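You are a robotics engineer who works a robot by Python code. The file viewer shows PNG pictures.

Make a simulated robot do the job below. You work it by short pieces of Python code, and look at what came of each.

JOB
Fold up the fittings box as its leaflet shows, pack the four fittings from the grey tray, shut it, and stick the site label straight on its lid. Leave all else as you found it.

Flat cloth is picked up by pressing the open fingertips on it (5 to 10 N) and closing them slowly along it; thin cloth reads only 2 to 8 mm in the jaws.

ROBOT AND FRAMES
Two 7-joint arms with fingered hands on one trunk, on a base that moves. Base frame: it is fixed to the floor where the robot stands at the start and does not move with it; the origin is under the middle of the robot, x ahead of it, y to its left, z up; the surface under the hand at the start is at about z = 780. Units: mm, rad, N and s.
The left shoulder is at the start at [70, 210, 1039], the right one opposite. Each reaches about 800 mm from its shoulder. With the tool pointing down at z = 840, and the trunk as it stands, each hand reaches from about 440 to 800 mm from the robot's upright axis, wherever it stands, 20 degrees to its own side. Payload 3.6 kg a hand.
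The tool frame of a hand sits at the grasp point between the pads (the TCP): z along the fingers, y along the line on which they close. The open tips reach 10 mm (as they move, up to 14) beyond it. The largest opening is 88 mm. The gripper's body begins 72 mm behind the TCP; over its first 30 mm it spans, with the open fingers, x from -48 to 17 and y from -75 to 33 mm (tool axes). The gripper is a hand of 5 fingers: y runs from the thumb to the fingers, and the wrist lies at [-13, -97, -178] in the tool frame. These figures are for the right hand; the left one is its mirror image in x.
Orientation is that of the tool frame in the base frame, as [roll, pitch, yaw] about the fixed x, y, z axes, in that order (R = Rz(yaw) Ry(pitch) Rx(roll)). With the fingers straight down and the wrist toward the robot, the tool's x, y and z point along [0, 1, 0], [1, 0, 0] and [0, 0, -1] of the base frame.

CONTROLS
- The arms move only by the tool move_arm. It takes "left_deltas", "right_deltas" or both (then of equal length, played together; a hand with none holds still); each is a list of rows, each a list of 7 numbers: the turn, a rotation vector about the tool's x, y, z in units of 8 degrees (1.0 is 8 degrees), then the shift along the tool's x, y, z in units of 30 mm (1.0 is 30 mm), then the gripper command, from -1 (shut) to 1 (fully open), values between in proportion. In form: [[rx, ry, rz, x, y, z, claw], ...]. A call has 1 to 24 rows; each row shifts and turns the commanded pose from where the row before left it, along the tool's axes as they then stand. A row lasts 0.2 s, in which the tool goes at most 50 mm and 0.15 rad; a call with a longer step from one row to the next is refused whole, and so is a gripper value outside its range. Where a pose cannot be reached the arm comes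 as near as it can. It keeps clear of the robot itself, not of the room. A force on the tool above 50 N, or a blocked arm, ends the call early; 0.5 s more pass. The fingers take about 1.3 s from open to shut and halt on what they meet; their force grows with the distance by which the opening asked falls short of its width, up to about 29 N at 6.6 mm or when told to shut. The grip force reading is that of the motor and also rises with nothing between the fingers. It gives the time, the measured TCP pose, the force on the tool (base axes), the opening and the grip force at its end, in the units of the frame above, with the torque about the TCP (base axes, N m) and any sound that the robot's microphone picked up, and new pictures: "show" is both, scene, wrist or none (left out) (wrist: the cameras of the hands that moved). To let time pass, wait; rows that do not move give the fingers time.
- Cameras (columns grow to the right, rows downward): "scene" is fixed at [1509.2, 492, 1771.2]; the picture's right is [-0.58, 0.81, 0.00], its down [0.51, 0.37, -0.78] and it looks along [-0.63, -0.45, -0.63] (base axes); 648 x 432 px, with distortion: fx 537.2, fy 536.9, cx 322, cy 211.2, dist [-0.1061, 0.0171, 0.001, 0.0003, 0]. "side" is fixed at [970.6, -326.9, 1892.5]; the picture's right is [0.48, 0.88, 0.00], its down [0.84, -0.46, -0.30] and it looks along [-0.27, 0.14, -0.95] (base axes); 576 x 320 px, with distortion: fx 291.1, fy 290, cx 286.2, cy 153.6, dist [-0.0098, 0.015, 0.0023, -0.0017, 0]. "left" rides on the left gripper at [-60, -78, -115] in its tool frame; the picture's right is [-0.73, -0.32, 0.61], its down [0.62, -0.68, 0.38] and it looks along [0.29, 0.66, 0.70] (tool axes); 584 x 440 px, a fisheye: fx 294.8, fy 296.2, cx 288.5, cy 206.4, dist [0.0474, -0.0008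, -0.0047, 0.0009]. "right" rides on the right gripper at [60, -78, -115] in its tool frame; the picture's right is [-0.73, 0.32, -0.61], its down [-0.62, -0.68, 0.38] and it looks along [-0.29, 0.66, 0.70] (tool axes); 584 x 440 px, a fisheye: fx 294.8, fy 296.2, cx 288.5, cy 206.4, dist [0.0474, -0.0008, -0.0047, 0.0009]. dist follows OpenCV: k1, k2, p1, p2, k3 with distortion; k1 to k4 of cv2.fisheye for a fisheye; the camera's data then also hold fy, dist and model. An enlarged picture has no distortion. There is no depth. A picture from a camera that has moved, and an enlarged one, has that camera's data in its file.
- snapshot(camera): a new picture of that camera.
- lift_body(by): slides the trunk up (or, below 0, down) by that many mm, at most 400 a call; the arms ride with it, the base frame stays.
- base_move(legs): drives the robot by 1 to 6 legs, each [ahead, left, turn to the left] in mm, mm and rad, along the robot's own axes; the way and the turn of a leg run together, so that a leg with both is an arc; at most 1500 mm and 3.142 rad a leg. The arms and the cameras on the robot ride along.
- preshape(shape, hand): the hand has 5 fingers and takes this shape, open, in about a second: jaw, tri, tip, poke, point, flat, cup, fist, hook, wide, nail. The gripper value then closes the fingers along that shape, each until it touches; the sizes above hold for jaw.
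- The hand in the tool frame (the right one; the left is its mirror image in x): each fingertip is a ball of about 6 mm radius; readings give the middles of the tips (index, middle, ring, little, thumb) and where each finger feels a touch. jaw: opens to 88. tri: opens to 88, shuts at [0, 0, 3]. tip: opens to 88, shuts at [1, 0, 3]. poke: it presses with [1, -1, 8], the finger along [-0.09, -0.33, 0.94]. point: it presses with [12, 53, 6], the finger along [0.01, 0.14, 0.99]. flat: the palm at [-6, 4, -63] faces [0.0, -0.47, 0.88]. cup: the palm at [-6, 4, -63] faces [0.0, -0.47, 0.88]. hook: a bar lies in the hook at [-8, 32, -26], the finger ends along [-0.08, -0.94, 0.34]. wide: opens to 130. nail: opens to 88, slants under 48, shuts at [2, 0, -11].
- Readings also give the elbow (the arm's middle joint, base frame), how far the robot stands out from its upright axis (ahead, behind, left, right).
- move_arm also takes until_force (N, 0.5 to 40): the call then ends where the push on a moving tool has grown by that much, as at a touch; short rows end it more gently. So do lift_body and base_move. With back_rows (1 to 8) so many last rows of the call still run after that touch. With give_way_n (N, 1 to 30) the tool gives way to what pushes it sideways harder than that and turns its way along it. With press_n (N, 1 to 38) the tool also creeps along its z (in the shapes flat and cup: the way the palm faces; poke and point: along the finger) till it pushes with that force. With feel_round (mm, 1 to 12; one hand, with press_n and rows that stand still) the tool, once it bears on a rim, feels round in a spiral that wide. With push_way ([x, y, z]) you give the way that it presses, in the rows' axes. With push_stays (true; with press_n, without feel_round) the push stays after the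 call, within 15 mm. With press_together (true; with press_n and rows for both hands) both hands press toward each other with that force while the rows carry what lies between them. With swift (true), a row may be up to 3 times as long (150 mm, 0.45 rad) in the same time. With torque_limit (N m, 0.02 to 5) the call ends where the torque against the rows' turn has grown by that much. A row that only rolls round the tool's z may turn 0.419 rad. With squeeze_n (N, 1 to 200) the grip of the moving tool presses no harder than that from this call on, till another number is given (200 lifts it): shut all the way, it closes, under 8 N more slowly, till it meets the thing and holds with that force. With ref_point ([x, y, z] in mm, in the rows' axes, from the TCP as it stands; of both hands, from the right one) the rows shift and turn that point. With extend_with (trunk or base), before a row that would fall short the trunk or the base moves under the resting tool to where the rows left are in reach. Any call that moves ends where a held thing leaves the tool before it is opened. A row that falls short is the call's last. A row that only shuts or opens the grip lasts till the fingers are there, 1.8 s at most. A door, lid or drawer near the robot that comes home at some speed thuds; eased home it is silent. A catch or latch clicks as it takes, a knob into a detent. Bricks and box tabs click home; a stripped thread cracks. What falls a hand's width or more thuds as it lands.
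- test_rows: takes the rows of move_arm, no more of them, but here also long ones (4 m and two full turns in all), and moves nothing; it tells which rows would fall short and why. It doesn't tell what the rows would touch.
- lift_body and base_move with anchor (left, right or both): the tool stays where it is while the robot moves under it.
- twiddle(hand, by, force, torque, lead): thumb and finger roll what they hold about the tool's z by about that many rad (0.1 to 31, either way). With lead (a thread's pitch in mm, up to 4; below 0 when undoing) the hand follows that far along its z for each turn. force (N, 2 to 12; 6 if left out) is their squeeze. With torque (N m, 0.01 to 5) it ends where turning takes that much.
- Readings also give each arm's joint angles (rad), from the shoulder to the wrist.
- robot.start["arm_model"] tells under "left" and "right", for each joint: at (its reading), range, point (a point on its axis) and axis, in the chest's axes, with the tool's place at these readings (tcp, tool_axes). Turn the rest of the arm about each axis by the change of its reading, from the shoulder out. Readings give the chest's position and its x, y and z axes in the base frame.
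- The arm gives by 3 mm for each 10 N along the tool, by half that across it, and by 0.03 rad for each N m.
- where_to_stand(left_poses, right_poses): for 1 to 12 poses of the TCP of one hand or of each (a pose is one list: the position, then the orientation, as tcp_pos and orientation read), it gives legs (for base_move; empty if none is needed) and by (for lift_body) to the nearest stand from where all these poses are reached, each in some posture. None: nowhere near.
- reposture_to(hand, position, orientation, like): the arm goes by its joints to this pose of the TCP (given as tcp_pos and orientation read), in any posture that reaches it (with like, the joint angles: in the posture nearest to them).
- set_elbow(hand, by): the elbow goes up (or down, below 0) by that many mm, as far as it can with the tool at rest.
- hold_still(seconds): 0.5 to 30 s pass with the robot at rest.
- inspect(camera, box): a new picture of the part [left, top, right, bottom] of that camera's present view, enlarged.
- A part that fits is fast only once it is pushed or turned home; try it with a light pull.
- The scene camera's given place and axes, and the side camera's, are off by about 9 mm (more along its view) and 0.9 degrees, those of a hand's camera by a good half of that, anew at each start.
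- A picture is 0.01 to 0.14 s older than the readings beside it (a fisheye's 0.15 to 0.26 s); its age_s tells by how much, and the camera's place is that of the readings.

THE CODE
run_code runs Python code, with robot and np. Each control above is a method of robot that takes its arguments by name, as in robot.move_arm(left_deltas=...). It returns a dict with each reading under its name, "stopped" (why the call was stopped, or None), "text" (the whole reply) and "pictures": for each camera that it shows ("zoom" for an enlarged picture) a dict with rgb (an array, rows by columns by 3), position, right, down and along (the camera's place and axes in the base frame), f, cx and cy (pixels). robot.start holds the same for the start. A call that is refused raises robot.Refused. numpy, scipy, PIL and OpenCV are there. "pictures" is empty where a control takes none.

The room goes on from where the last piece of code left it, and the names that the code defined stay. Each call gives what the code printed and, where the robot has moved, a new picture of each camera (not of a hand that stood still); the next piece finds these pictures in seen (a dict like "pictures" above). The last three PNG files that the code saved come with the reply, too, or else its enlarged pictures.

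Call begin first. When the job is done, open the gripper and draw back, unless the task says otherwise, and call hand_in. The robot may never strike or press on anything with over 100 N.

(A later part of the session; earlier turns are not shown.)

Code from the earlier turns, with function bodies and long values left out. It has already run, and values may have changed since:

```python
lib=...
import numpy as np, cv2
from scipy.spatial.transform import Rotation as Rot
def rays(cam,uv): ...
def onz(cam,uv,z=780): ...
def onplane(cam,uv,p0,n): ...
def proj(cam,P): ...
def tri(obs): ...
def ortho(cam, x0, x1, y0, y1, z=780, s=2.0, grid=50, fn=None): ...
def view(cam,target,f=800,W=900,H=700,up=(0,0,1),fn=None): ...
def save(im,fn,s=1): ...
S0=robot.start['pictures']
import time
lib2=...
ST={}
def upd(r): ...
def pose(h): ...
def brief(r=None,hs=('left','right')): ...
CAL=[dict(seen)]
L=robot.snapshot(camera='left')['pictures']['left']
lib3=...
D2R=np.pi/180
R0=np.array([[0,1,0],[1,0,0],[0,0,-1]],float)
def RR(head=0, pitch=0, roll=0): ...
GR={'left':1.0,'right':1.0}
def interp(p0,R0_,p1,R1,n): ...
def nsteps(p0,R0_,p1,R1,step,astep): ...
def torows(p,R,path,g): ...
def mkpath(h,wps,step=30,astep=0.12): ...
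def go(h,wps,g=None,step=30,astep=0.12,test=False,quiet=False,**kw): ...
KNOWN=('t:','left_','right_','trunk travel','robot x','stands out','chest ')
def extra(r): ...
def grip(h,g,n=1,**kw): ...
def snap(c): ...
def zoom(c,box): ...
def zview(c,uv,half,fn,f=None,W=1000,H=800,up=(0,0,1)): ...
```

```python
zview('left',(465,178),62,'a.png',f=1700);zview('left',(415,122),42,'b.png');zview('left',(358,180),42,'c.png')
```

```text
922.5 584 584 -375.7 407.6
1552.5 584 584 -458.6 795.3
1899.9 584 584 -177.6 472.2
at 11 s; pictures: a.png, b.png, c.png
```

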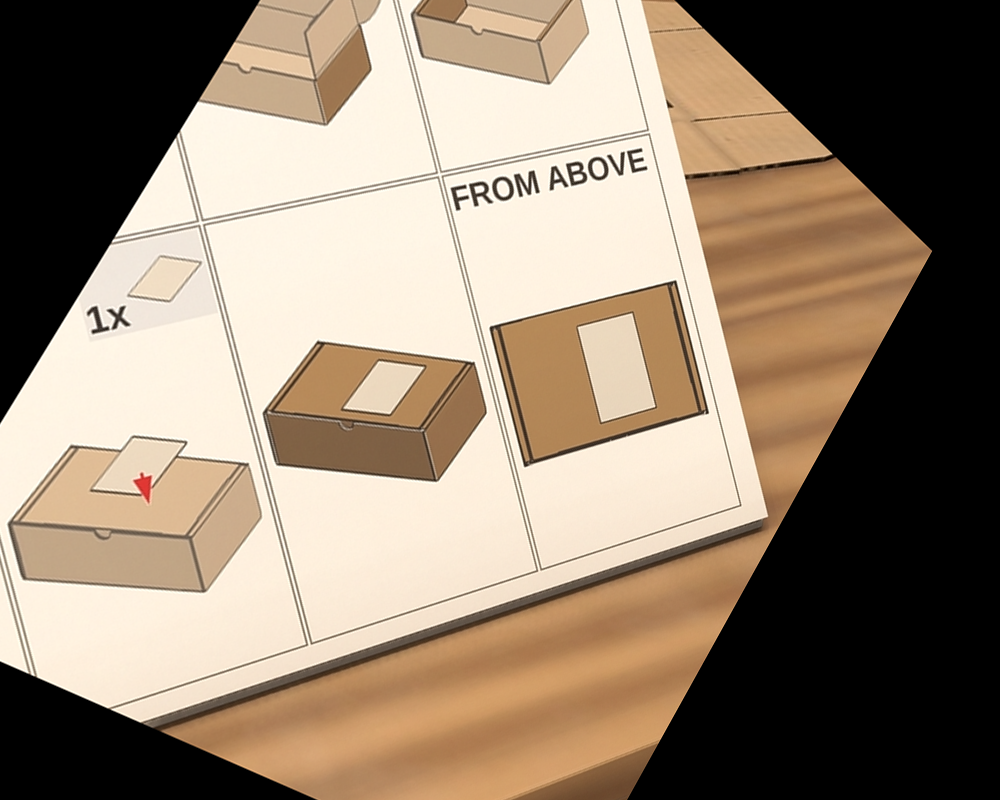

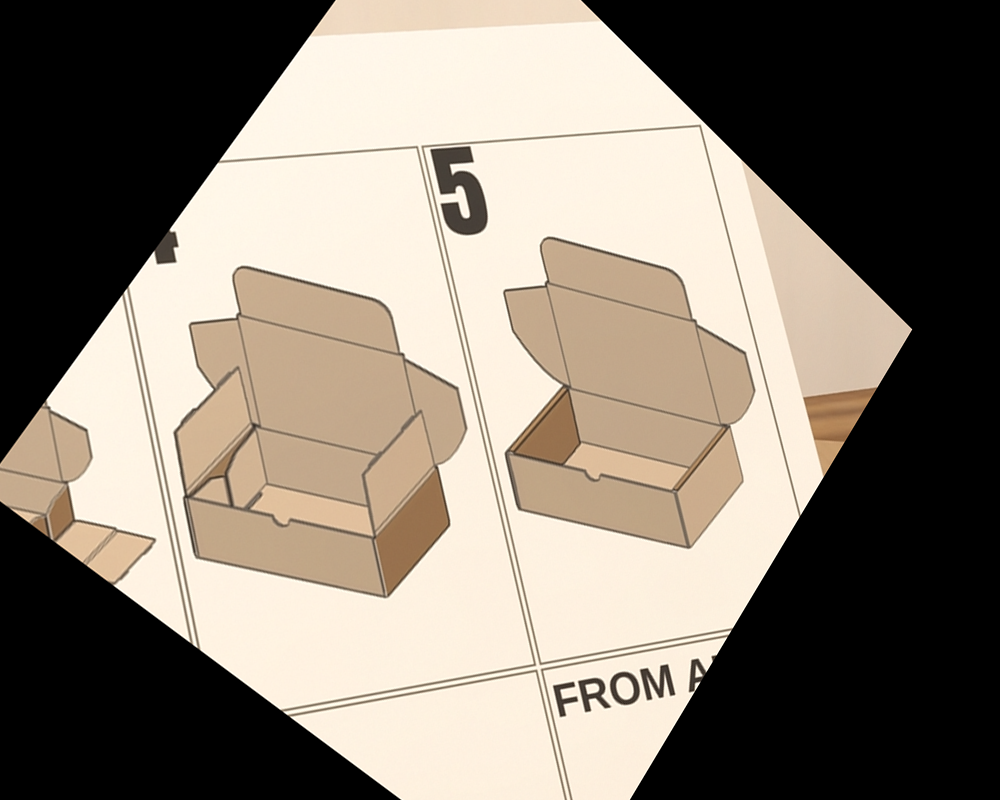

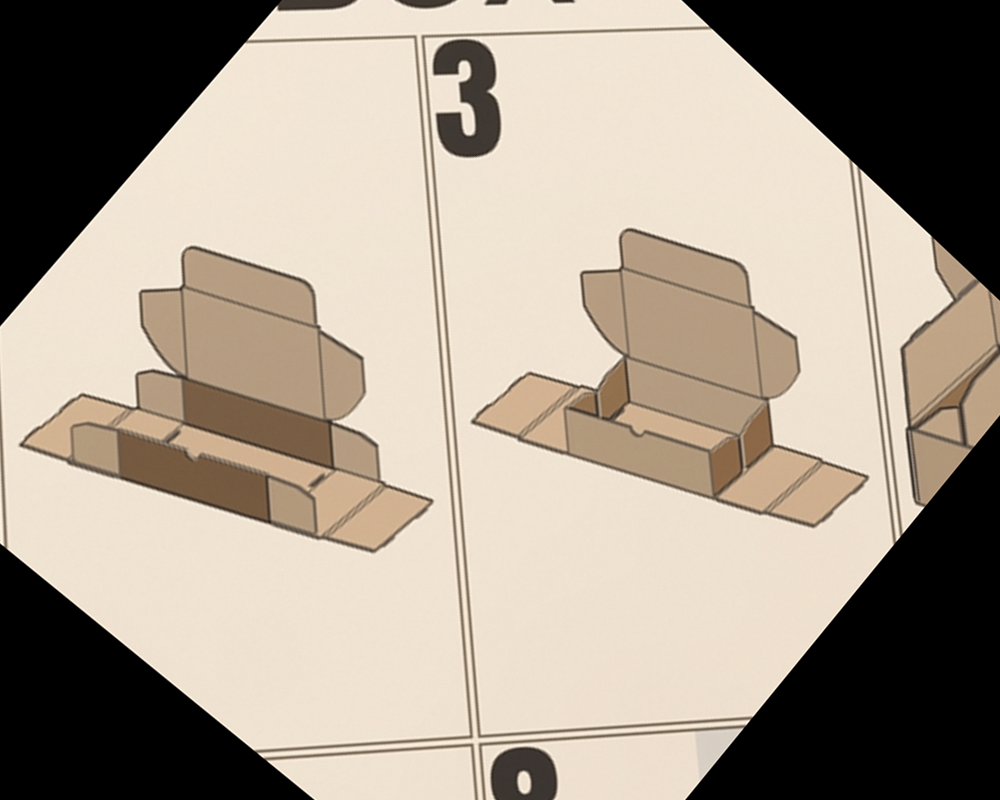

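```python
V=zview('left',(488,158),26,'a.png',f=5500)
H=cv2.getPerspectiveTransform(np.float32([[491,327],[676,282],[708,413],[524,466]]),np.float32([[0,1],[1,1],[1,0],[0,0]]))
print(np.round(cv2.perspectiveTransform(np.float32([[[577,326],[634,313],[656,408],[600,423]]]),H),3).tolist())
```

```text
2011.0 584 584 -1318.2 688.9
[[[0.4259999990463257, 0.8610000014305115], [0.7360000014305115, 0.8519999980926514], [0.7310000061988831, 0.14000000059604645], [0.42500001192092896, 0.14499999582767487]]]
at 11 s; pictures: a.png
```

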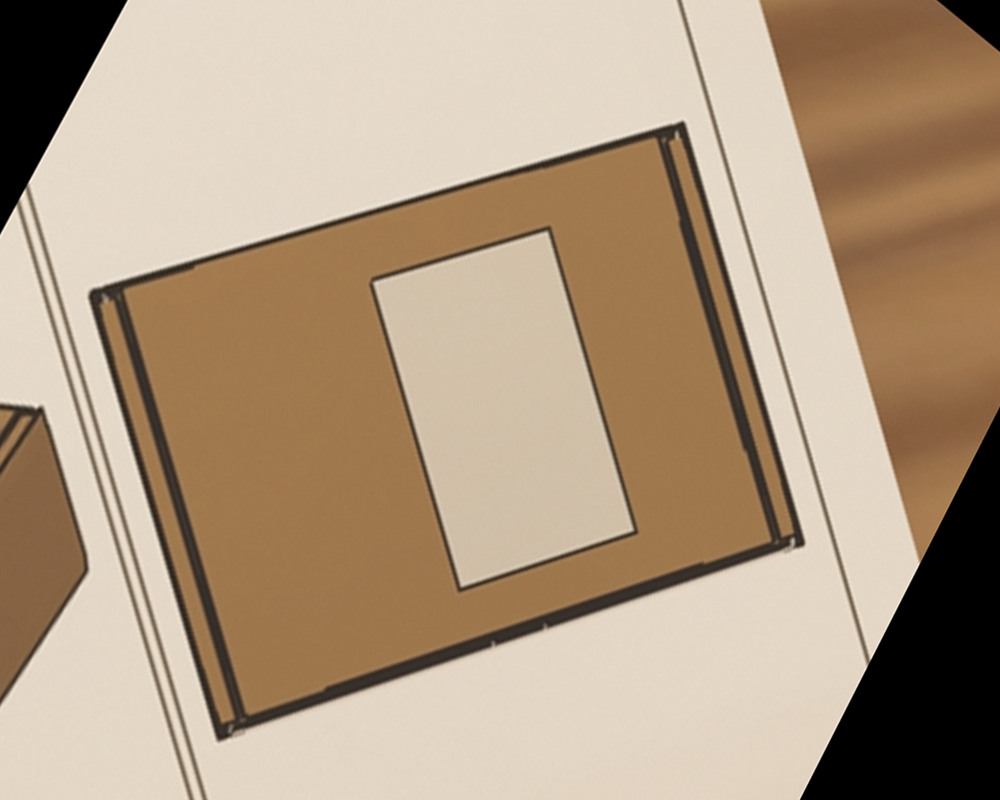

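```python
TH=-23.6
def toT(P,th=None):
    th=TH if th is None else th
    return np.array(P,float)@Rot.from_euler('z',th*D2R).as_matrix()
def frT(P,th=None):
    th=TH if th is None else th
    return np.array(P,float)@Rot.from_euler('z',th*D2R).as_matrix().T
print('wall',toT(onz(S0['side'],[(160,10),(158,55),(149,240),(147,298),(230,293)],0)))
print('wall',toT(onz(S0['scene'],[(108,301),(180,270),(455,163),(560,127)],0)))
print(toT(onz(S0['scene'],[(144,137),(321,86),(592,294)])))
print(toT(onz(S0['side'],[(84,234),(103,68),(393,48),(427,201)])))
print('leaflet',toT([[379,-200,1076],[518,175,1044]]))
print(tri([(CAL[1]['left'],(407,61)),(CAL[0]['right'],(325,139)),(seen['right'],(424,63))]))
print(tri([(CAL[1]['left'],(528,166)),(CAL[0]['right'],(178,242)),(seen['right'],(217,204)),(CAL[0]['left'],(577,108))]))
print(tri([(CAL[1]['left'],(361,337)),(CAL[0]['left'],(379,182)),(L,(337,135))]))
print(tri([(S0['left'],(274,271)),(CAL[0]['left'],(298,42))]))
```

```text
wall [[-893.2 -770.     0. ]
 [-458.4 -766.4    0. ]
 [ 910.2 -757.7    0. ]
 [1239.  -750.2    0. ]
 [1256.3 -264.4    0. ]]
wall [[ 1207.5  -763.8     0. ]
 [  863.4  -786.7     0. ]
 [ -836.1  -813.5     0. ]
 [-1750.7  -784.6     0. ]]
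[[ 898.8 -686.8  780. ]
 [ 147.8 -708.5  780. ]
 [ 146.4  635.3  780. ]]
[[ 912.4 -646.9  780. ]
 [ 198.4 -652.3  780. ]
 [ 205.   649.7  780. ]
 [ 904.7  639.7  780. ]]
leaflet [[ 427.4  -31.5 1076. ]
 [ 404.6  367.7 1044. ]]
(array([ 359.6, -190.4, 1044.6]), [7.3, 5.3, 2.4])
(array([ 223.3, -132.1,  779.3]), [7.3, 3.2, 3.1, 6.8])
(array([383.7, 259. , 790.9]), [2.4, 1.7, 1.1])
(array([ 523.8,  199.9, 1050.1]), [3.2, 3.2])
at 11 s; pictures: none, as the robot has not moved
```

```python
lib4=r'''
def toT(P,th=None):
    th=TH if th is None else th
    return np.array(P,float)@Rot.from_euler('z',th*D2R).as_matrix()
def frT(P,th=None):
    th=TH if th is None else th
    return np.array(P,float)@Rot.from_euler('z',th*D2R).as_matrix().T
def drive(u,v,hd=0,**kw):
    x,y,a=ST['robot x, y, heading']; t=frT([u,v,0]); d=t[:2]-[x,y]
    da=(TH+hd)*D2R-a
    def loc(d,a): return [d[0]*np.cos(a)+d[1]*np.sin(a),-d[0]*np.sin(a)+d[1]*np.cos(a)]
    legs=[]
    if abs(da)>0.012: legs.append([0,0,float(da)]); a+=da
    l=loc(d,a); legs.append([float(l[0]),float(l[1]),0])
    r=upd(robot.base_move(legs=legs,**kw)); extra(r)
    x,y,a=ST['robot x, y, heading']; print('base T',toT([x,y,0])[:2],'hd %.1f'%(a/D2R-TH),r['stopped'])
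    return r
'''
exec(lib4)
r=upd(robot.lift_body(by=200))
go('left',[([120,300,1190],RR(0,0,0))])
drive(-300,-170)
brief()
```

```text
>> left joints allow a turn about the tool's z of: [1.571, -1.047]
left pos [ 119.5  300.8 1191.4] rpy [3.139, -0.001, 1.57] F [-0.1  0.  -0.4] w 87.6 gf 0.2
base T [-303.6 -166.4] hd 0.5 None
left pos [ 218.5  -74.6 1189.3] rpy [3.14, 0.001, 1.171] F [-0.1  0.   0.3] w 87.6 gf 0.0
right pos [   9.2 -480.  1176.3] rpy [-3.139, 0.0, 1.165] F [-0.2 -0.2 -0.1] w 87.9 gf 0.1
at 20 s; pictures: scene, right, left, side
```

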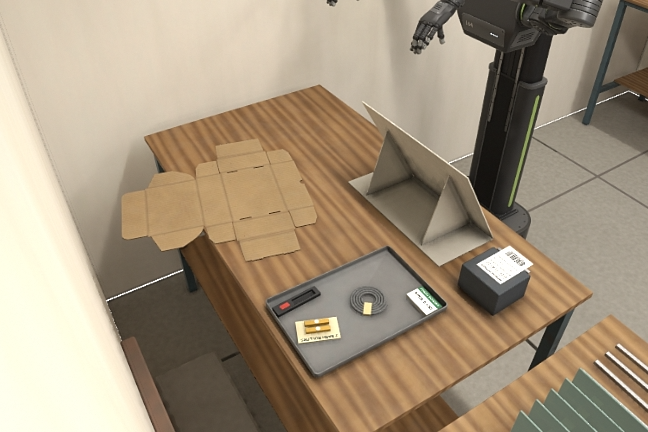

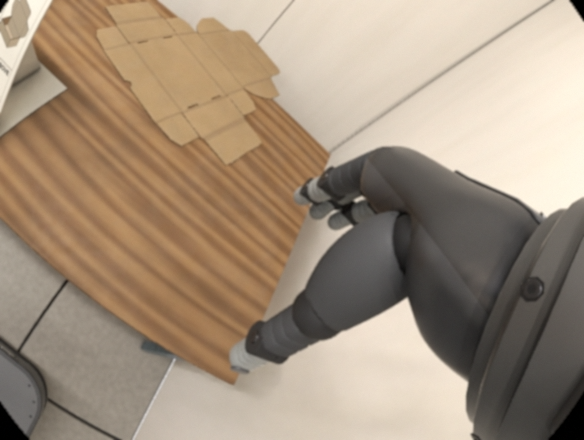

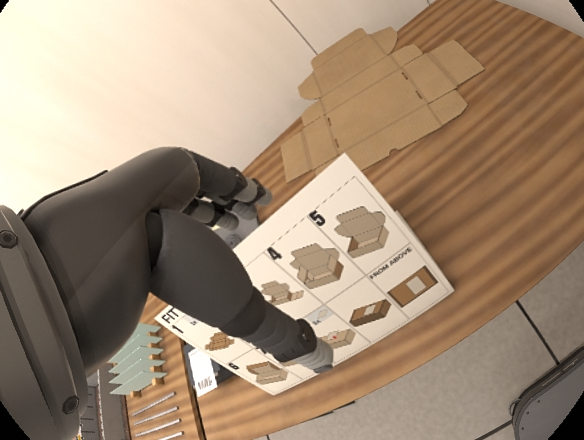

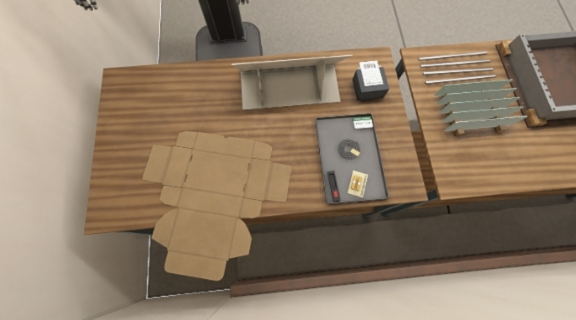

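```python
CAL.append(dict(seen))
lib5=r'''
RT=Rot.from_euler('z',TH*D2R).as_matrix()
def pose(h):
    return RT.T@np.array(ST[h+'_tcp_pos'],float), RT.T@Rot.from_euler('xyz',ST[h+'_orientation']).as_matrix()
def force(h): return RT.T@np.array(ST[h+'_force'],float)
def hpr(R):
    # inverse of RR
    e=Rot.from_matrix(R@R0.T).as_euler('ZYX')/D2R
    return np.array([e[0],-e[1],e[2]])
def brief(r=None,hs=('left','right')):
    if r is not None and r.get('stopped'): print('STOPPED:',r['stopped'])
    for h in hs:
        p,R=pose(h)
        print(h,p,'hpr',hpr(R),'F',force(h),'w',ST[h+'_grip_width'],'gf',ST[h+'_gripper_force'],'elb',toT(ST[h+'_elbow']).round())
CORR={c:np.zeros(6) for c in('left','right','scene','side')}
def fix(cam,name,corr=None):
    c=dict(cam); k=CORR[name] if corr is None else corr
    R=RT.T@np.stack([cam['right'],cam['down'],cam['along']],1)
    c['position']=RT.T@np.array(cam['position'])+R@k[:3]
    R=R@Rot.from_rotvec(k[3:]*D2R).as_matrix()
    c['right'],c['down'],c['along']=R.T
    c['raw']={a:b for a,b in cam.items() if a!='rgb'}; c['name']=name
    return c
def snap(c): return fix(robot.snapshot(camera=c)['pictures'][c],c)
def zoom(c,box): return fix(robot.inspect(camera=c,box=[int(b) for b in box])['pictures']['zoom'],c)
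def tips(h):
    p,R=pose(h); return np.array(ST[h+'_fingertips'])@R.T+p
'''
exec(lib5)
print(hpr(RR(20,30,10)))
drive(0,-170)
brief(); print(ST['stands out'])
```

```text
[20. 30. 10.]
base T [   4.7 -173.8] hd 0.3 None
left [ 538.3   13.  1189.1] hpr [ 0.7 -0.   0.1] F [-1.6  0.1  0. ] w 87.6 gf 0.0 elb [ 257.  253. 1323.]
right [ 506.8 -440.1 1175.5] hpr [ 0.3 -0.3 -0. ] F [-0.6  0.4 -0.1] w 87.9 gf 0.2 elb [ 164. -611. 1385.]
[599.0, 267.0, 492.0, 520.0]
at 22 s; pictures: scene, right, left, side
```

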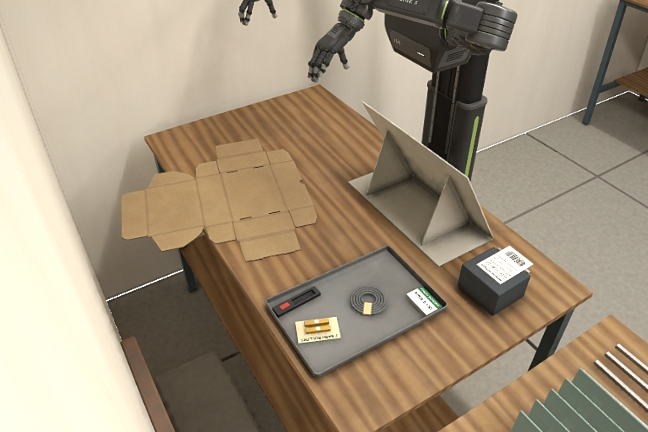

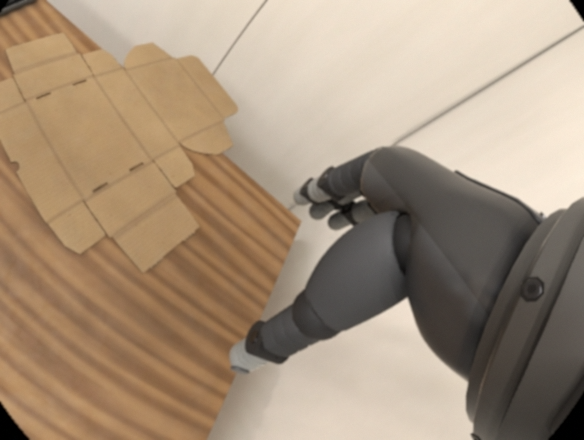

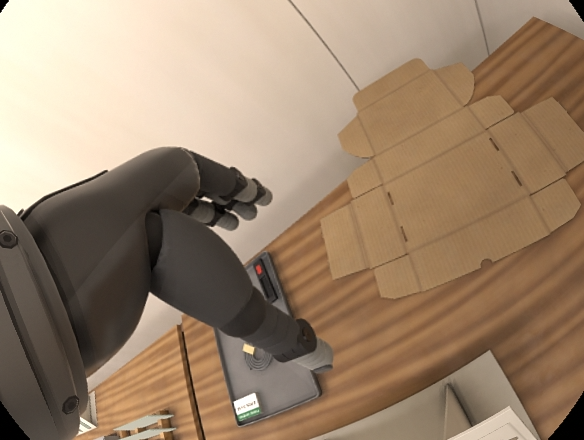

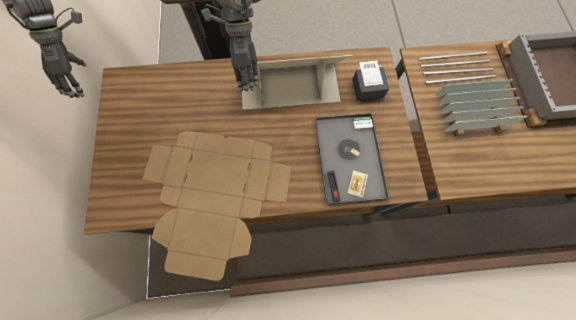

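```python
CAL.append(dict(seen))
lib6=r'''
AM=robot.start['arm_model']
def chest():
    return RT.T@np.array(ST['chest position']), RT.T@np.array(ST['chest axes']).T
def fk(h,q,ch=None):
    m=AM[h]; R=np.eye(3); t=np.zeros(3); pts=[];axs=[]
    for i in range(7):
        a=np.array(m['axis'][i]);a=a/np.linalg.norm(a);p=np.array(m['point'][i])
        pts.append(R@p+t);axs.append(R@a)
        Ri=Rot.from_rotvec(a*(q[i]-m['at'][i])).as_matrix()
        t=R@(p-Ri@p)+t; R=R@Ri
    c,C=chest() if ch is None else ch
    return C@(R@np.array(m['tcp'])+t)+c, C@R@np.array(m['tool_axes']).T, np.array(pts)@C.T+c, np.array(axs)@C.T
def dleaf(P):
    # distance from the leaflet (board + props), table frame
    P=np.atleast_2d(P)
    a=np.array([255,780.]);b=np.array([407,1050.]);c=np.array([450,780.]);e=np.array([385,1000.])
    def seg(Q,a,b):
        t=np.clip((Q-a)@(b-a)/((b-a)@(b-a)),0,1); return np.linalg.norm(Q-a-np.outer(t,b-a),axis=1)
    Q=P[:,[0,2]]
    d1=np.hypot(seg(Q,a,b),np.maximum(0,np.maximum(-33-P[:,1],P[:,1]-395)))
    d2=np.hypot(seg(Q,c,e),np.maximum(0,np.maximum(40-P[:,1],P[:,1]-320)))
    return np.minimum(d1,d2)
def links(h,q,ch=None):
    p,R,pts,axs=fk(h,q,ch)
    s=1 if h=='right' else -1
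    L=[]
    for a,b,r in((pts[1],pts[3],62),(pts[3],pts[5],55),(pts[5],pts[6],50),(pts[6],p+R@[-10*s,-20,-80],40),(p+R@[-10*s,-20,-80],p,25),(pts[6],p+R@[60*s,-78,-115],22)):
        for t in np.linspace(0,1,8): L.append([*(a+(b-a)*t),r])
    return np.array(L)
def clear(h,q=None,ch=None):
    L=links(h,ST[h+'_joint angles'] if q is None else q,ch)
    return dict(leaf=round((dleaf(L[:,:3])-L[:,3]).min()),wall=round((L[:,1]+770-L[:,3]).min()),table=round((L[:32,2]-780-L[:32,3]).min()))
def ik(h,p,R,q0=None,ch=None,it=60):
    q=np.array(ST[h+'_joint angles'] if q0 is None else q0,float); rg=np.array(AM[h]['range'])
    for i in range(it):
        pp,RR_,pts,axs=fk(h,q,ch)
        e=np.r_[(p-pp)/300,Rot.from_matrix(R@RR_.T).as_rotvec()]
        if np.linalg.norm(e)<1e-3: break
        J=np.vstack([np.cross(axs,pp-pts).T/300,axs.T])
        w=np.ones(7)
        for k in range(3):
            Jw=J*w; dq=w*(Jw.T@np.linalg.solve(Jw@Jw.T+1e-3*np.eye(6),e))
            bad=((q+dq>rg[:,1])&(q>rg[:,1]-1e-3))|((q+dq<rg[:,0])&(q<rg[:,0]+1e-3))
            if not bad.any(): break
            w[bad]=0
        dq*=min(1,0.25/np.abs(dq).max()); q=np.clip(q+dq,rg[:,0],rg[:,1])
    return q,np.linalg.norm(e)
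def predict(h,wps,ch=None):
    q=np.array(ST[h+'_joint angles']); worst={}; emax=0
    for p,R in mkpath(h,wps,40,0.2):
        q,e=ik(h,p,R,q,ch); emax=max(e,emax)
        for k,v in clear(h,q,ch).items(): worst[k]=min(worst.get(k,1e9),v)
    print('predict',h,'worst',worst,'end',clear(h,q,ch),'err %.3f'%emax,'q',np.round(q,2).tolist(),'elbow',fk(h,q,ch)[2][3].round())
    return worst
'''
exec(lib6)
for h in('left','right'):
    p,R,pts,axs=fk(h,ST[h+'_joint angles']); print(p,pose(h)[0],hpr(R),pts[3],clear(h))
C4={c:fix(seen[c],c) for c in seen}
ortho(C4['left'],500,1120,-520,160,z=782,s=1.6,fn='a.png');ortho(C4['right'],500,1120,-520,160,z=782,s=1.6,fn='b.png');
```

```text
[ 537.4   13.6 1190. ] [ 538.3   13.  1189.1] [0.7 0.1 0. ] [ 259.8  251.4 1323.9] {'leaf': 166, 'wall': 701, 'table': 356}
[ 506.  -439.7 1176.3] [ 506.8 -440.1 1175.5] [ 0.5 -0.  -0.1] [ 165.2 -611.7 1384.5] {'leaf': 401, 'wall': 96, 'table': 356}
at 22 s; pictures: a.png, b.png
```

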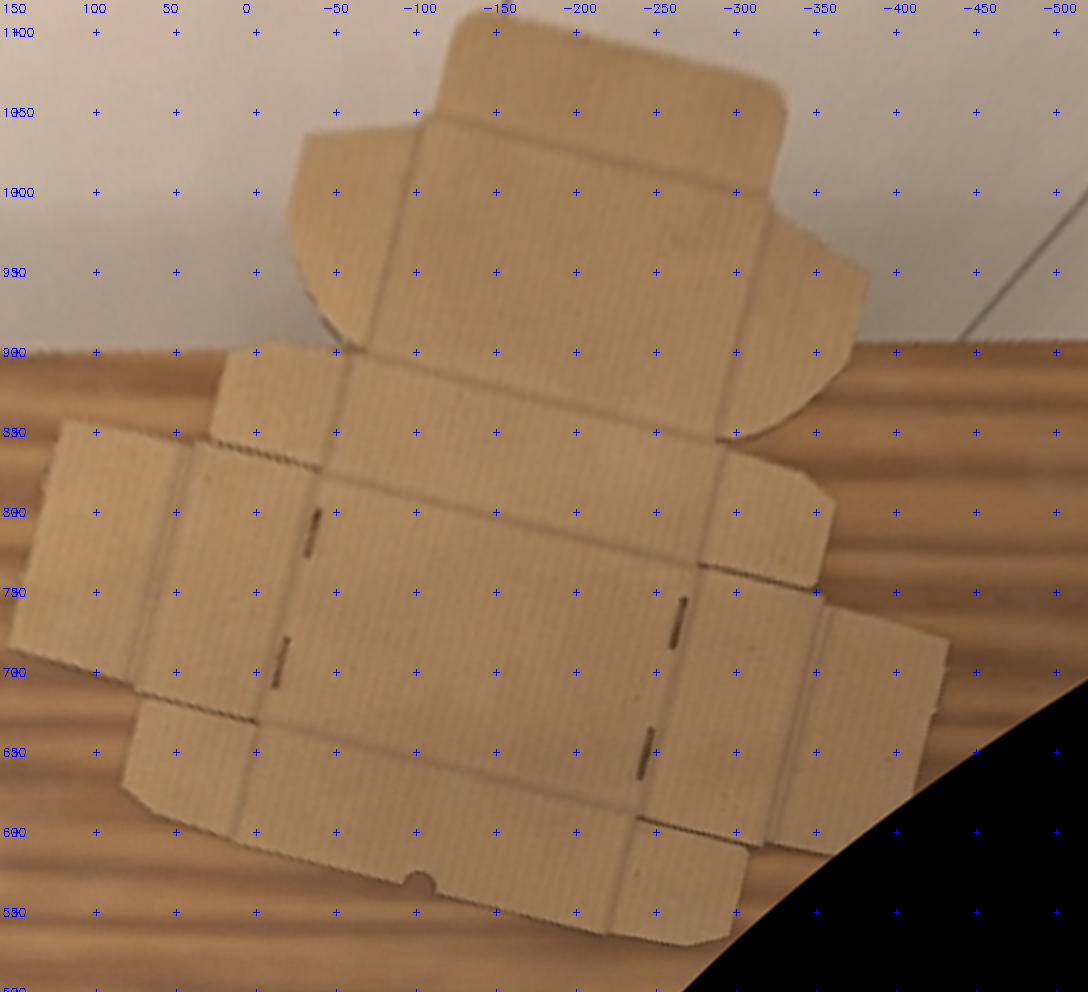

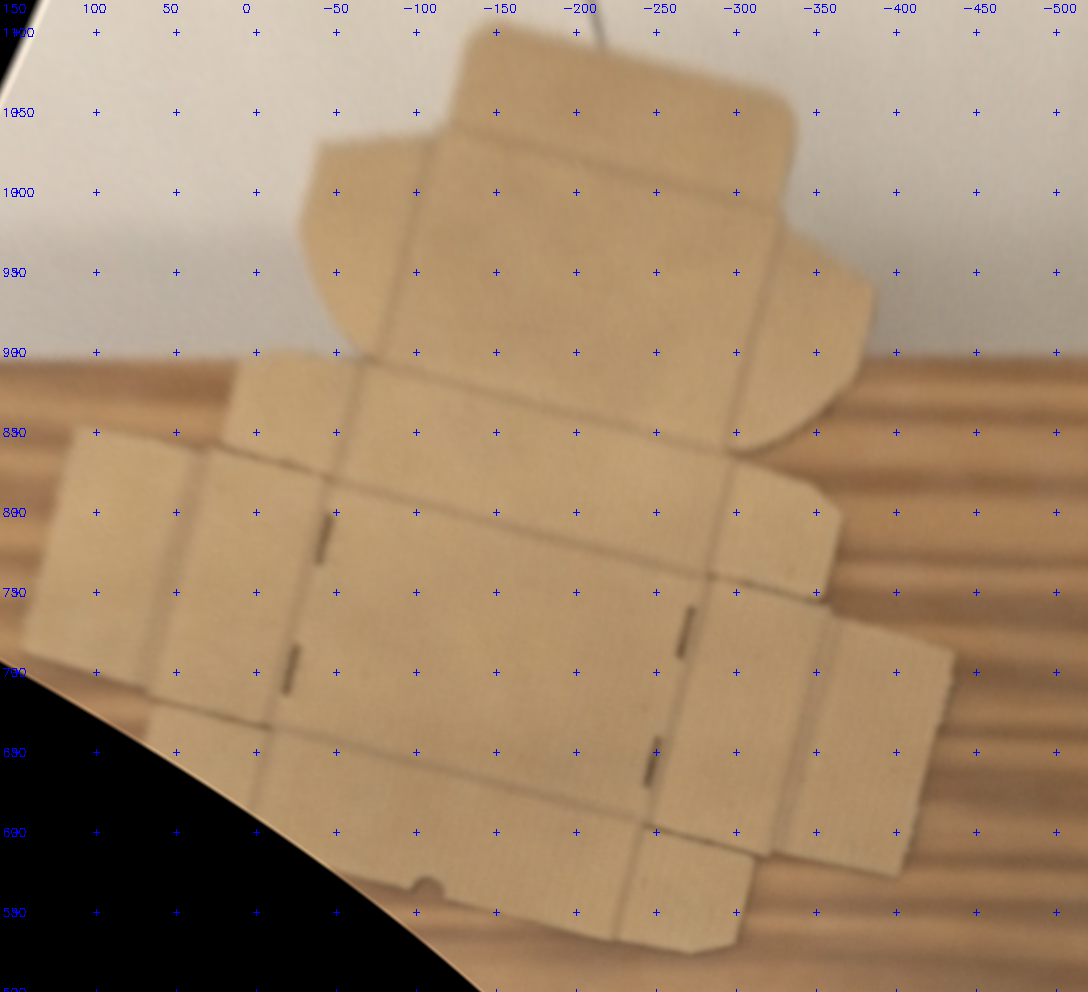

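```python
predict('left',[([600,-40,1150],RR(-10,0,0)),([640,-100,1000],RR(-20,0,0))])
predict('left',[([600,-40,1150],RR(-10,0,0)),([640,-100,1000],RR(-20,0,0)),([680,-120,900],RR(-30,10,0)),([700,-140,800],RR(-20,20,0))])
predict('right',[([620,-330,1000],RR(0,0,0))])
predict('right',[([620,-330,1000],RR(0,0,0)),([650,-280,900],RR(20,0,0))])
go('left',[([600,-40,1150],RR(-10,0,0)),([640,-100,1000],RR(-20,0,0))],test=True)
go('right',[([620,-330,1000],RR(0,0,0))],test=True)
```

```text
predict left worst {'leaf': 111, 'wall': 618, 'table': 260} end {'leaf': 111, 'wall': 618, 'table': 260} err 0.000 q [1.74, 0.47, -1.9, 1.45, 1.3, -0.84, 0.79] elbow [ 358.  155. 1238.]
predict left worst {'leaf': -40, 'wall': 590, 'table': 48} end {'leaf': -40, 'wall': 590, 'table': 48} err 0.000 q [1.1, 0.22, -1.64, 0.89, 0.27, -0.37, 1.23] elbow [ 347.   80. 1058.]
predict right worst {'leaf': 258, 'wall': 113, 'table': 260} end {'leaf': 258, 'wall': 179, 'table': 260} err 0.000 q [-1.12, 2.57, 0.86, 1.66, 1.24, -0.79, 1.29] elbow [ 331. -529. 1297.]
predict right worst {'leaf': 255, 'wall': 113, 'table': 202} end {'leaf': 260, 'wall': 176, 'table': 202} err 0.255 q [-1.15, 2.57, 0.67, 1.69, 1.08, -0.37, 1.2] elbow [ 333. -532. 1286.]
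every row is in reach
left fingertips at the last pose, as now bent (base frame): [[579.0, -384.0, 999.0], [589.0, -375.0, 998.0], [599.0, -364.0, 1001.0], [606.0, -354.0, 1017.0], [511.0, -312.0, 1000.0]]
every row is in reach
right fingertips at the last pose, as now bent (base frame): [[481.0, -564.0, 999.0], [477.0, -578.0, 998.0], [471.0, -590.0, 1001.0], [464.0, -602.0, 1017.0], [389.0, -530.0, 1000.0]]
at 22 s; pictures: scene, side
```

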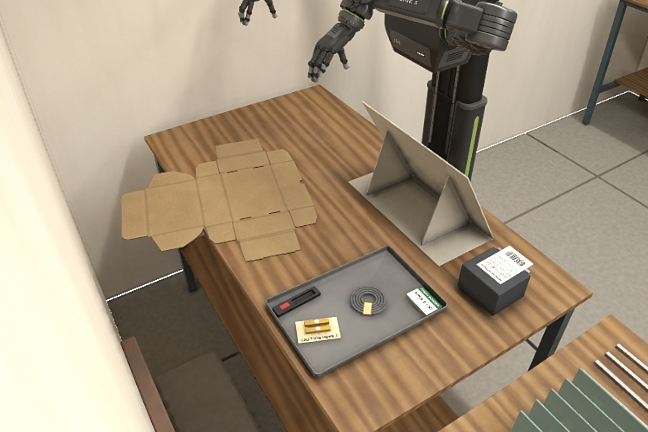

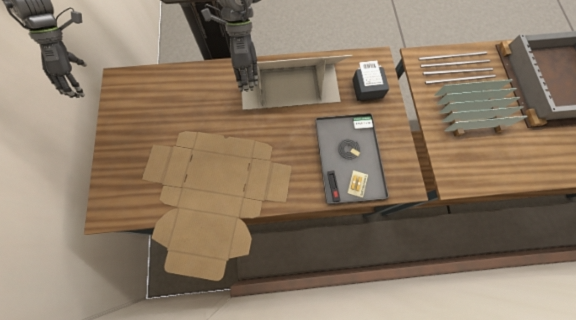

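```python
VL=[C4['left'],fix(CAL[2]['left'],'left')];VR=[C4['right'],fix(CAL[2]['right'],'right'),fix(S0['right'],'right')]
go('left',[([600,-40,1150],RR(-10,0,0))]);VL.append(snap('left'));print(clear('left'))
go('left',[([640,-60,1060],RR(-20,0,0))]);VL.append(snap('left'));print(clear('left'),ST['left_joint angles'])
go('left',[([640,-60,1000],RR(-50,0,0))]);VL.append(snap('left'));print(clear('left'),ST['left_joint angles'])
go('left',[([660,0,1060],RR(-10,0,0))]);VL.append(snap('left'));print(clear('left'),ST['left_joint angles'])
go('right',[([620,-330,1000],RR(0,0,0))]);VR.append(snap('right'));print(clear('right'),ST['right_joint angles'],ST['chest position'])
go('right',[([620,-330,1000],RR(30,0,0))]);VR.append(snap('right'));print(clear('right'),ST['right_joint angles'],ST['chest position'])
save(np.vstack([np.hstack([v['rgb'] for v in VL[2:4]]),np.hstack([v['rgb'] for v in VL[4:6]]),np.hstack([v['rgb'] for v in VR[3:5]])]),'a.png')
```

```text
>> left joints allow a turn about the tool's z of: [1.396, -1.222]
left [ 600.   -39.  1150.5] hpr [-10.   -0.1  -0.2] F [ 0.3 -1.   0.1] w 87.6 gf 0.1 elb [ 307.  205. 1315.]
{'leaf': 192, 'wall': 664, 'table': 357}
  >> left joints allow a turn about the tool's z of: [1.222, -1.571]
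left [ 640.1  -58.6 1057.5] hpr [-19.8  -0.    0.2] F [ 0.4  0.3 -0.6] w 87.6 gf 0.0 elb [ 338.  180. 1272.]
   err [ 0.1  1.4 -2.5] ang 0.3
{'leaf': 151, 'wall': 658, 'table': 319} [1.871, 0.567, -1.906, 1.478, 1.454, -0.88, 0.656]
  >> left joints allow a turn about the tool's z of: [0.698, -2.094]
left [ 640.8  -62.4 1002.7] hpr [-50.2   0.5  -0.1] F [-0.  -1.   0.4] w 87.6 gf 0.0 elb [ 346.  186. 1209.]
   err [ 0.8 -2.4  2.7] ang 0.6
{'leaf': 95, 'wall': 684, 'table': 263} [1.625, 0.586, -1.721, 1.299, 1.794, -0.826, -0.244]
  >> left joints allow a turn about the tool's z of: [1.222, -1.396]
left [ 658.     1.4 1058.9] hpr [-10.   -0.1   0.5] F [ 0.4 -0.2  0. ] w 87.6 gf 0.1 elb [ 325.  202. 1270.]
   err [-2.   1.4 -1.1] ang 0.5
{'leaf': 152, 'wall': 702, 'table': 320} [1.897, 0.628, -1.953, 1.428, 1.44, -0.906, 0.719]
  >> right joints allow a turn about the tool's z of: [0.0, -0.524]
right [ 618.  -329.5 1002.2] hpr [0.  0.  0.1] F [-0.4  0.8 -0.4] w 87.6 gf 0.1 elb [ 325. -531. 1302.]
   err [-2.   0.5  2.2] ang 0.1
{'leaf': 257, 'wall': 177, 'table': 263} [-1.126, 2.559, 0.873, 1.676, 1.223, -0.808, 1.306] [-61.0, -162.6, 1199.0]
  >> right joints allow a turn about the tool's z of: [0.524, 0.0]
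right [ 621.7 -327.2  998.7] hpr [30.2 -0.1  0.1] F [-0.1 -0.5 -0.6] w 87.6 gf 0.1 elb [ 320. -549. 1281.]
   err [ 1.7  2.8 -1.3] ang 0.2
{'leaf': 291, 'wall': 160, 'table': 260} [-1.15, 2.491, 0.866, 1.567, 1.695, -0.534, 0.37] [-60.9, -161.4, 1197.7]
at 34 s; pictures: scene, right, left, side, a.png
```

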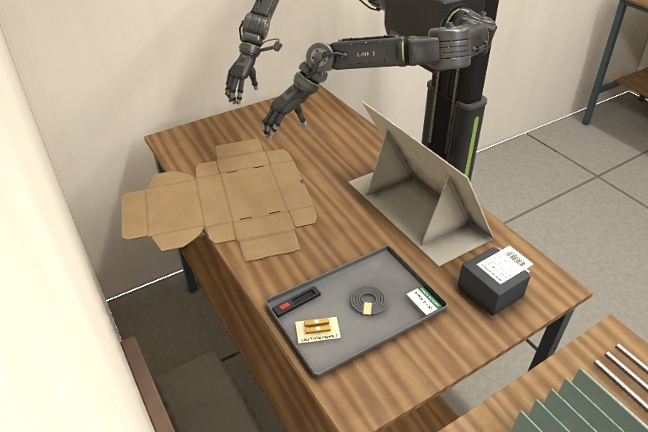

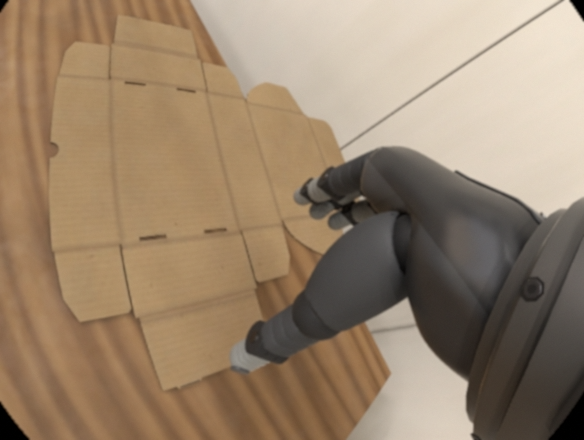

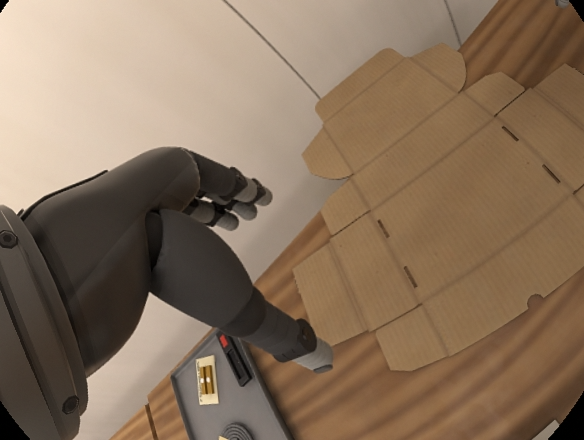

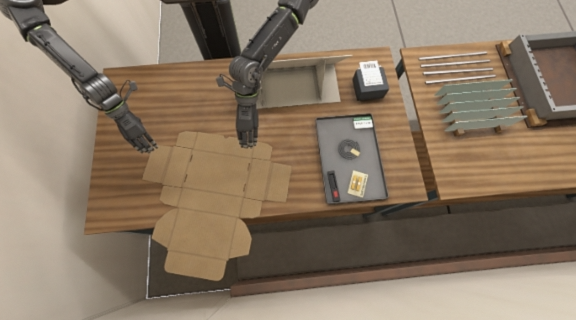

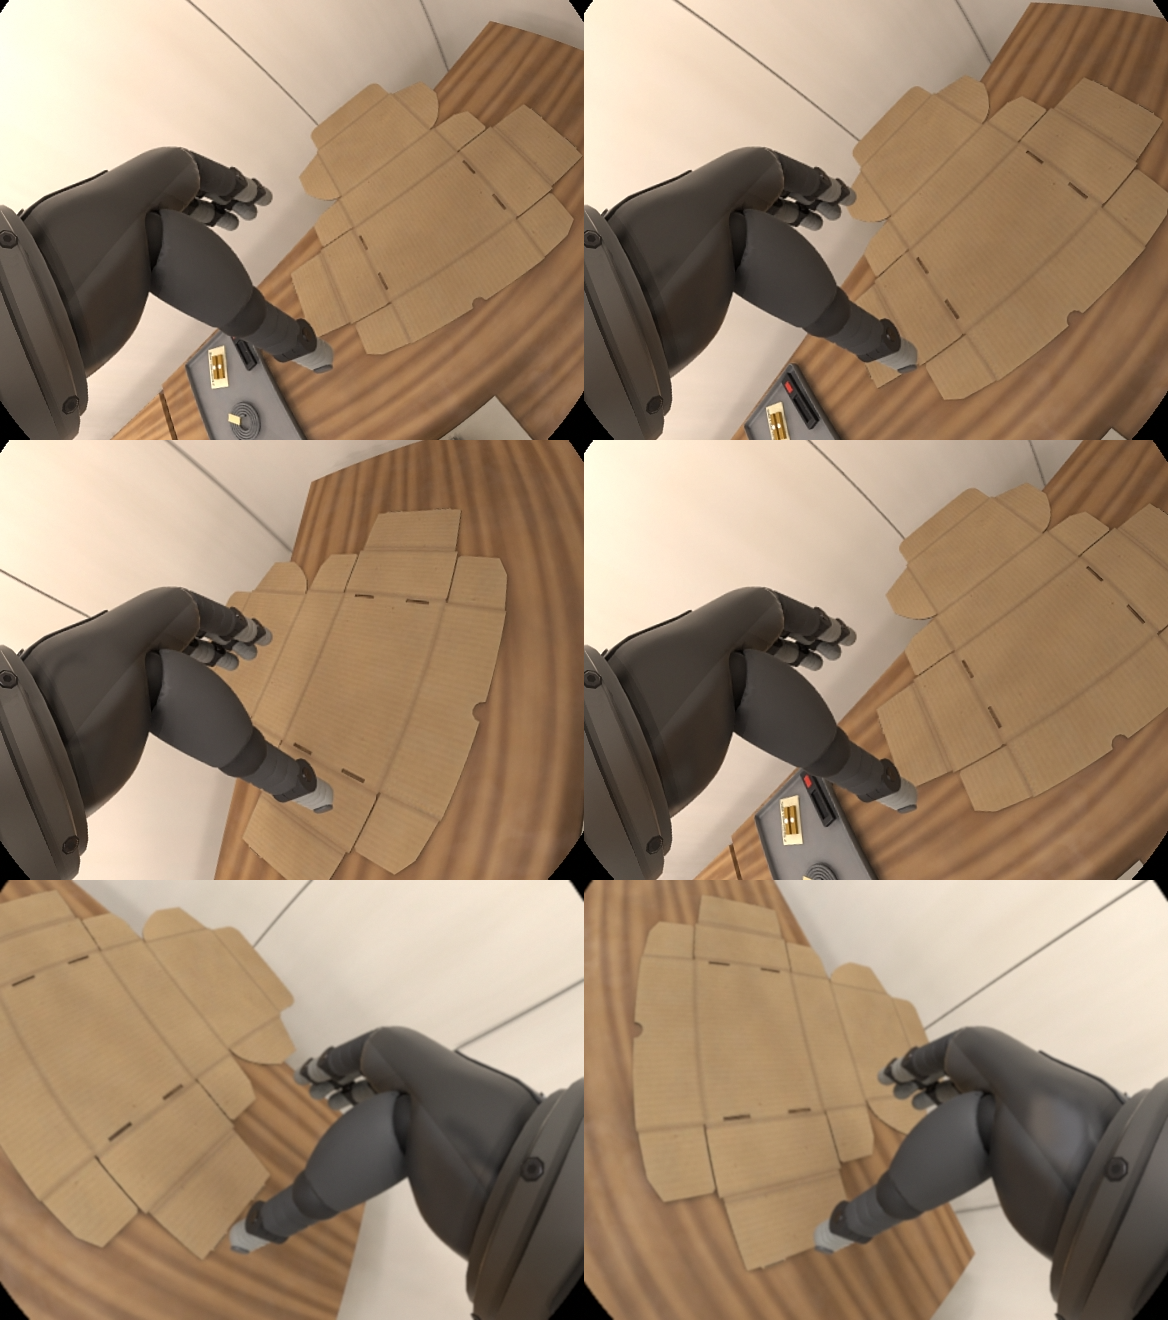

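```python
from scipy.optimize import least_squares
def refix(v): 
    c=fix({**v['raw'],'rgb':v['rgb']},v['name']); return c
Zs=zoom('scene',[110,120,330,280]); Zd=zoom('side',[130,115,310,295])
VS=[fix(CAL[0]['scene'],'scene'),fix(CAL[0]['side'],'side')]
def o2p(px,py): return (1120-py/1.6,160-px/1.6)
F=[o2p(*p) for p in [(313,533),(281,662),(678,622),(646,752),(418,878),(257,722),(320,469),(699,565),(639,819),(63,421),(11,647),(122,787),(948,640),(305,134),(867,275),(360,348),(720,440),(432,120),(770,203),(210,443),(817,588),(748,850),(137,692),(835,503),(729,935),(609,935),(236,842),(229,353)]]
def patch(cam,u,v,z,half,s=2):
    g=ortho(cam,u-half,u+half,v-half,v+half,z=z,s=s,grid=0).astype(np.float32)
    g=g[...,1]/(g.mean()+1e-3)+ (g[...,2]/(g[...,0]+5))*1.5
    return cv2.GaussianBlur(g,(0,0),1.6)
def match(ref,cam,u,v,z=782,half=18,srch=14,off=(0,0)):
    a=patch(ref,u,v,z,half); b=patch(cam,u+off[0],v+off[1],z,half+srch)
    m=cv2.matchTemplate(b,a,cv2.TM_CCOEFF_NORMED); _,mx,_,(j,i)=cv2.minMaxLoc(m)
    if not(0<i<m.shape[0]-1 and 0<j<m.shape[1]-1): return None,0
    di=(m[i-1,j]-m[i+1,j])/(2*(m[i-1,j]-2*mx+m[i+1,j])); dj=(m[i,j-1]-m[i,j+1])/(2*(m[i,j-1]-2*mx+m[i,j+1]))
    return np.array([u+off[0]+srch-(i+di)/2,v+off[1]+srch-(j+dj)/2,z]),mx
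ref=VL[2]
views=VL+VR+VS
def gather(srchS=40):
    obs=[]
    for k,cam in enumerate(views):
        n=0
        for j,(u,v) in enumerate(F):
            uv=proj(cam,[u,v,782])[0];h,w=cam['rgb'].shape[:2]
            if not(12<uv[0]<w-12 and 12<uv[1]<h-12): continue
            fixed=cam['name'] in('scene','side')
            P,q=match(ref,cam,u,v,half=26 if fixed else 18,srch=srchS if fixed else 14)
            if q>0.8: obs.append((k,j,proj(cam,P)[0]));n+=1
        print(cam['name'],n,end='; ')
    return obs
obs=gather()
names=['left','right','scene','side']
def solve(obs):
    def res(x,pr=False):
        cs=[fix(v['raw'],v['name'],x[6*names.index(v['name']):][:6]) for v in views]
        P=x[25:].reshape(-1,3); r=[]
        for k,j,uv in obs: r+=list((proj(cs[k],P[j])[0]-uv)/0.6)
        if pr: return np.array(r).reshape(-1,2)*0.6
        for i in range(4): r+=list(x[6*i:6*i+3]/(3 if i<2 else 7))+list(x[6*i+3:6*i+6]/(0.35 if i<2 else 0.6))
        r+=list((P[:,2]-x[24])/1.5)+[(x[24]-783)/3]+list(((P[:,:2]-np.array(F))/30).ravel())
        return np.array(r)
    x0=np.r_[np.concatenate([CORR[n] for n in names]),782,np.c_[F,np.full(len(F),782)].ravel()]
    s=least_squares(res,x0,loss='soft_l1',max_nfev=25); e=np.linalg.norm(res(s.x,True),axis=1)
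    for k in range(len(views)):
        ee=[e[i] for i,o in enumerate(obs) if o[0]==k]
        if ee: print(views[k]['name'],len(ee),'med %.2f'%np.median(ee),end='; ')
    return s.x
t0=time.time();x=solve(obs);print(time.time()-t0)
for i,n in enumerate(names): print(n,np.round(x[6*i:6*i+6],2).tolist())
print(x[24]);print(x[25:].reshape(-1,3))
```

```text
left 26; left 20; left 27; left 24; left 19; left 23; right 19; right 18; right 17; right 11; right 20; scene 1; side 20; left 26 med 0.61; left 20 med 0.23; left 27 med 1.18; left 24 med 1.22; left 19 med 0.39; left 23 med 0.77; right 19 med 0.96; right 18 med 0.56; right 17 med 0.40; right 11 med 0.87; right 20 med 0.62; scene 1 med 0.02; side 20 med 0.13; 31.419959783554077
left [2.96, -1.59, 1.45, -0.15, 0.73, 0.2]
right [3.09, -5.15, -1.37, -0.55, -0.24, -0.16]
scene [-0.75, 0.58, 0.01, -0.13, -0.17, -0.02]
side [4.8, -1.64, -5.39, 0.48, 0.39, 0.04]
781.4678374669405
[[ 777.3  -43.4  781.4]
 [ 697.8  -23.   781.4]
 [ 721.5 -268.9  781.8]
 [ 641.2 -248.6  782.2]
 [ 564.4 -107.   782.1]
 [ 661.5   -8.   781.2]
 [ 816.6  -48.   780.9]
 [ 756.5 -282.   781.5]
 [ 600.2 -244.3  781.9]
 [ 846.6  110.   781. ]
 [ 727.1  147.4  781. ]
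 [ 621.3   76.   781.5]
 [ 709.5 -435.4  781.9]
 [1020.7  -40.4  780.6]
 [ 932.7 -385.1  781.1]
 [ 889.3  -72.6  781.5]
 [ 833.3 -295.   781.4]
 [1026.5 -117.7  781.3]
 [ 976.2 -325.2  781.4]
 [ 832.9   20.   780.6]
 [ 741.9 -355.   781.8]
 [ 580.6 -311.8  782. ]
 [ 680.    66.3  781.4]
 [ 794.  -365.6  781.7]
 [ 535.6 -295.6  781.5]
 [ 528.5 -225.3  782.2]
 [ 587.3    5.5  781.3]
 [ 886.9    7.6  781. ]]
at 34 s; pictures: 046_zoom.png, 047_zoom.png
```

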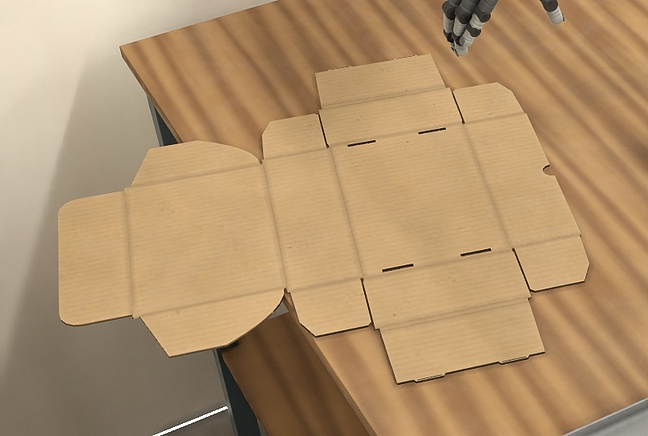

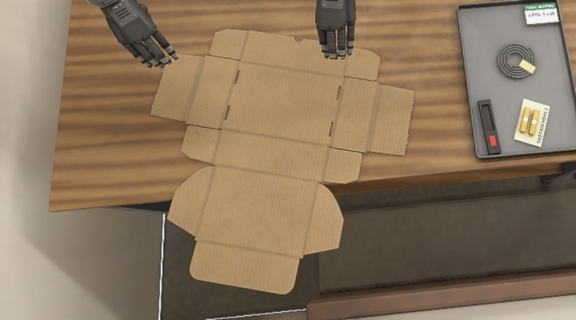

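```python
for i,n in enumerate(names): CORR[n]=x[6*i:6*i+6].copy()
PF=x[25:].reshape(-1,3)
pk={0:(397,267),1:(476,251),2:(361,143),3:(432,130),4:(546,170),9:(397,383),10:(545,352),12:(315,73),13:(168,356),14:(149,149)}
def rs(k):
    c=fix(Zs['raw'],'scene',k); return np.r_[(proj(c,PF[list(pk)])-np.array(list(pk.values()))).ravel()/1.5,k[:3]/7,k[3:]/0.6]
s=least_squares(rs,np.zeros(6)); print(np.round(s.x,2).tolist(),rs(s.x)[:20]*1.5); CORR['scene']=s.x
def mark(cam,P,col=(255,0,0),s=1,im=None,r=3):
    if im is None: im=cv2.resize(np.ascontiguousarray(cam['rgb']),None,fx=s,fy=s,interpolation=cv2.INTER_CUBIC)
    for u in proj(cam,P):
        if abs(u).max()<5000: cv2.circle(im,(int((u[0]+.5)*s-.5),int((u[1]+.5)*s-.5)),r,col,1,cv2.LINE_AA)
    return im
T=np.vstack([tips('left'),tips('right')])
a=mark(zoom('scene',[210,60,330,150]),T);b=mark(zoom('side',[110,100,280,170]),T)
save(np.vstack([a,cv2.resize(b,(a.shape[1],int(b.shape[0]*a.shape[1]/b.shape[1])))]),'a.png')
a=mark(zoom('left',[180,150,380,390]),T);b=mark(zoom('right',[200,150,400,390]),T)
save(np.hstack([a,cv2.resize(b,a.shape[1::-1])]),'b.png')
```

```text
[-5.45, 12.51, 32.29, -0.58, 0.31, 0.94] [  2.8  -0.7   1.1  -0.2  -1.   -0.7  -1.6  -0.8   1.8  -0.4   5.7  -2.2 -12.7   5.5  -1.4  -0.1   4.4  -0.9   0.6   0.9]
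at 34 s; pictures: a.png, b.png
```

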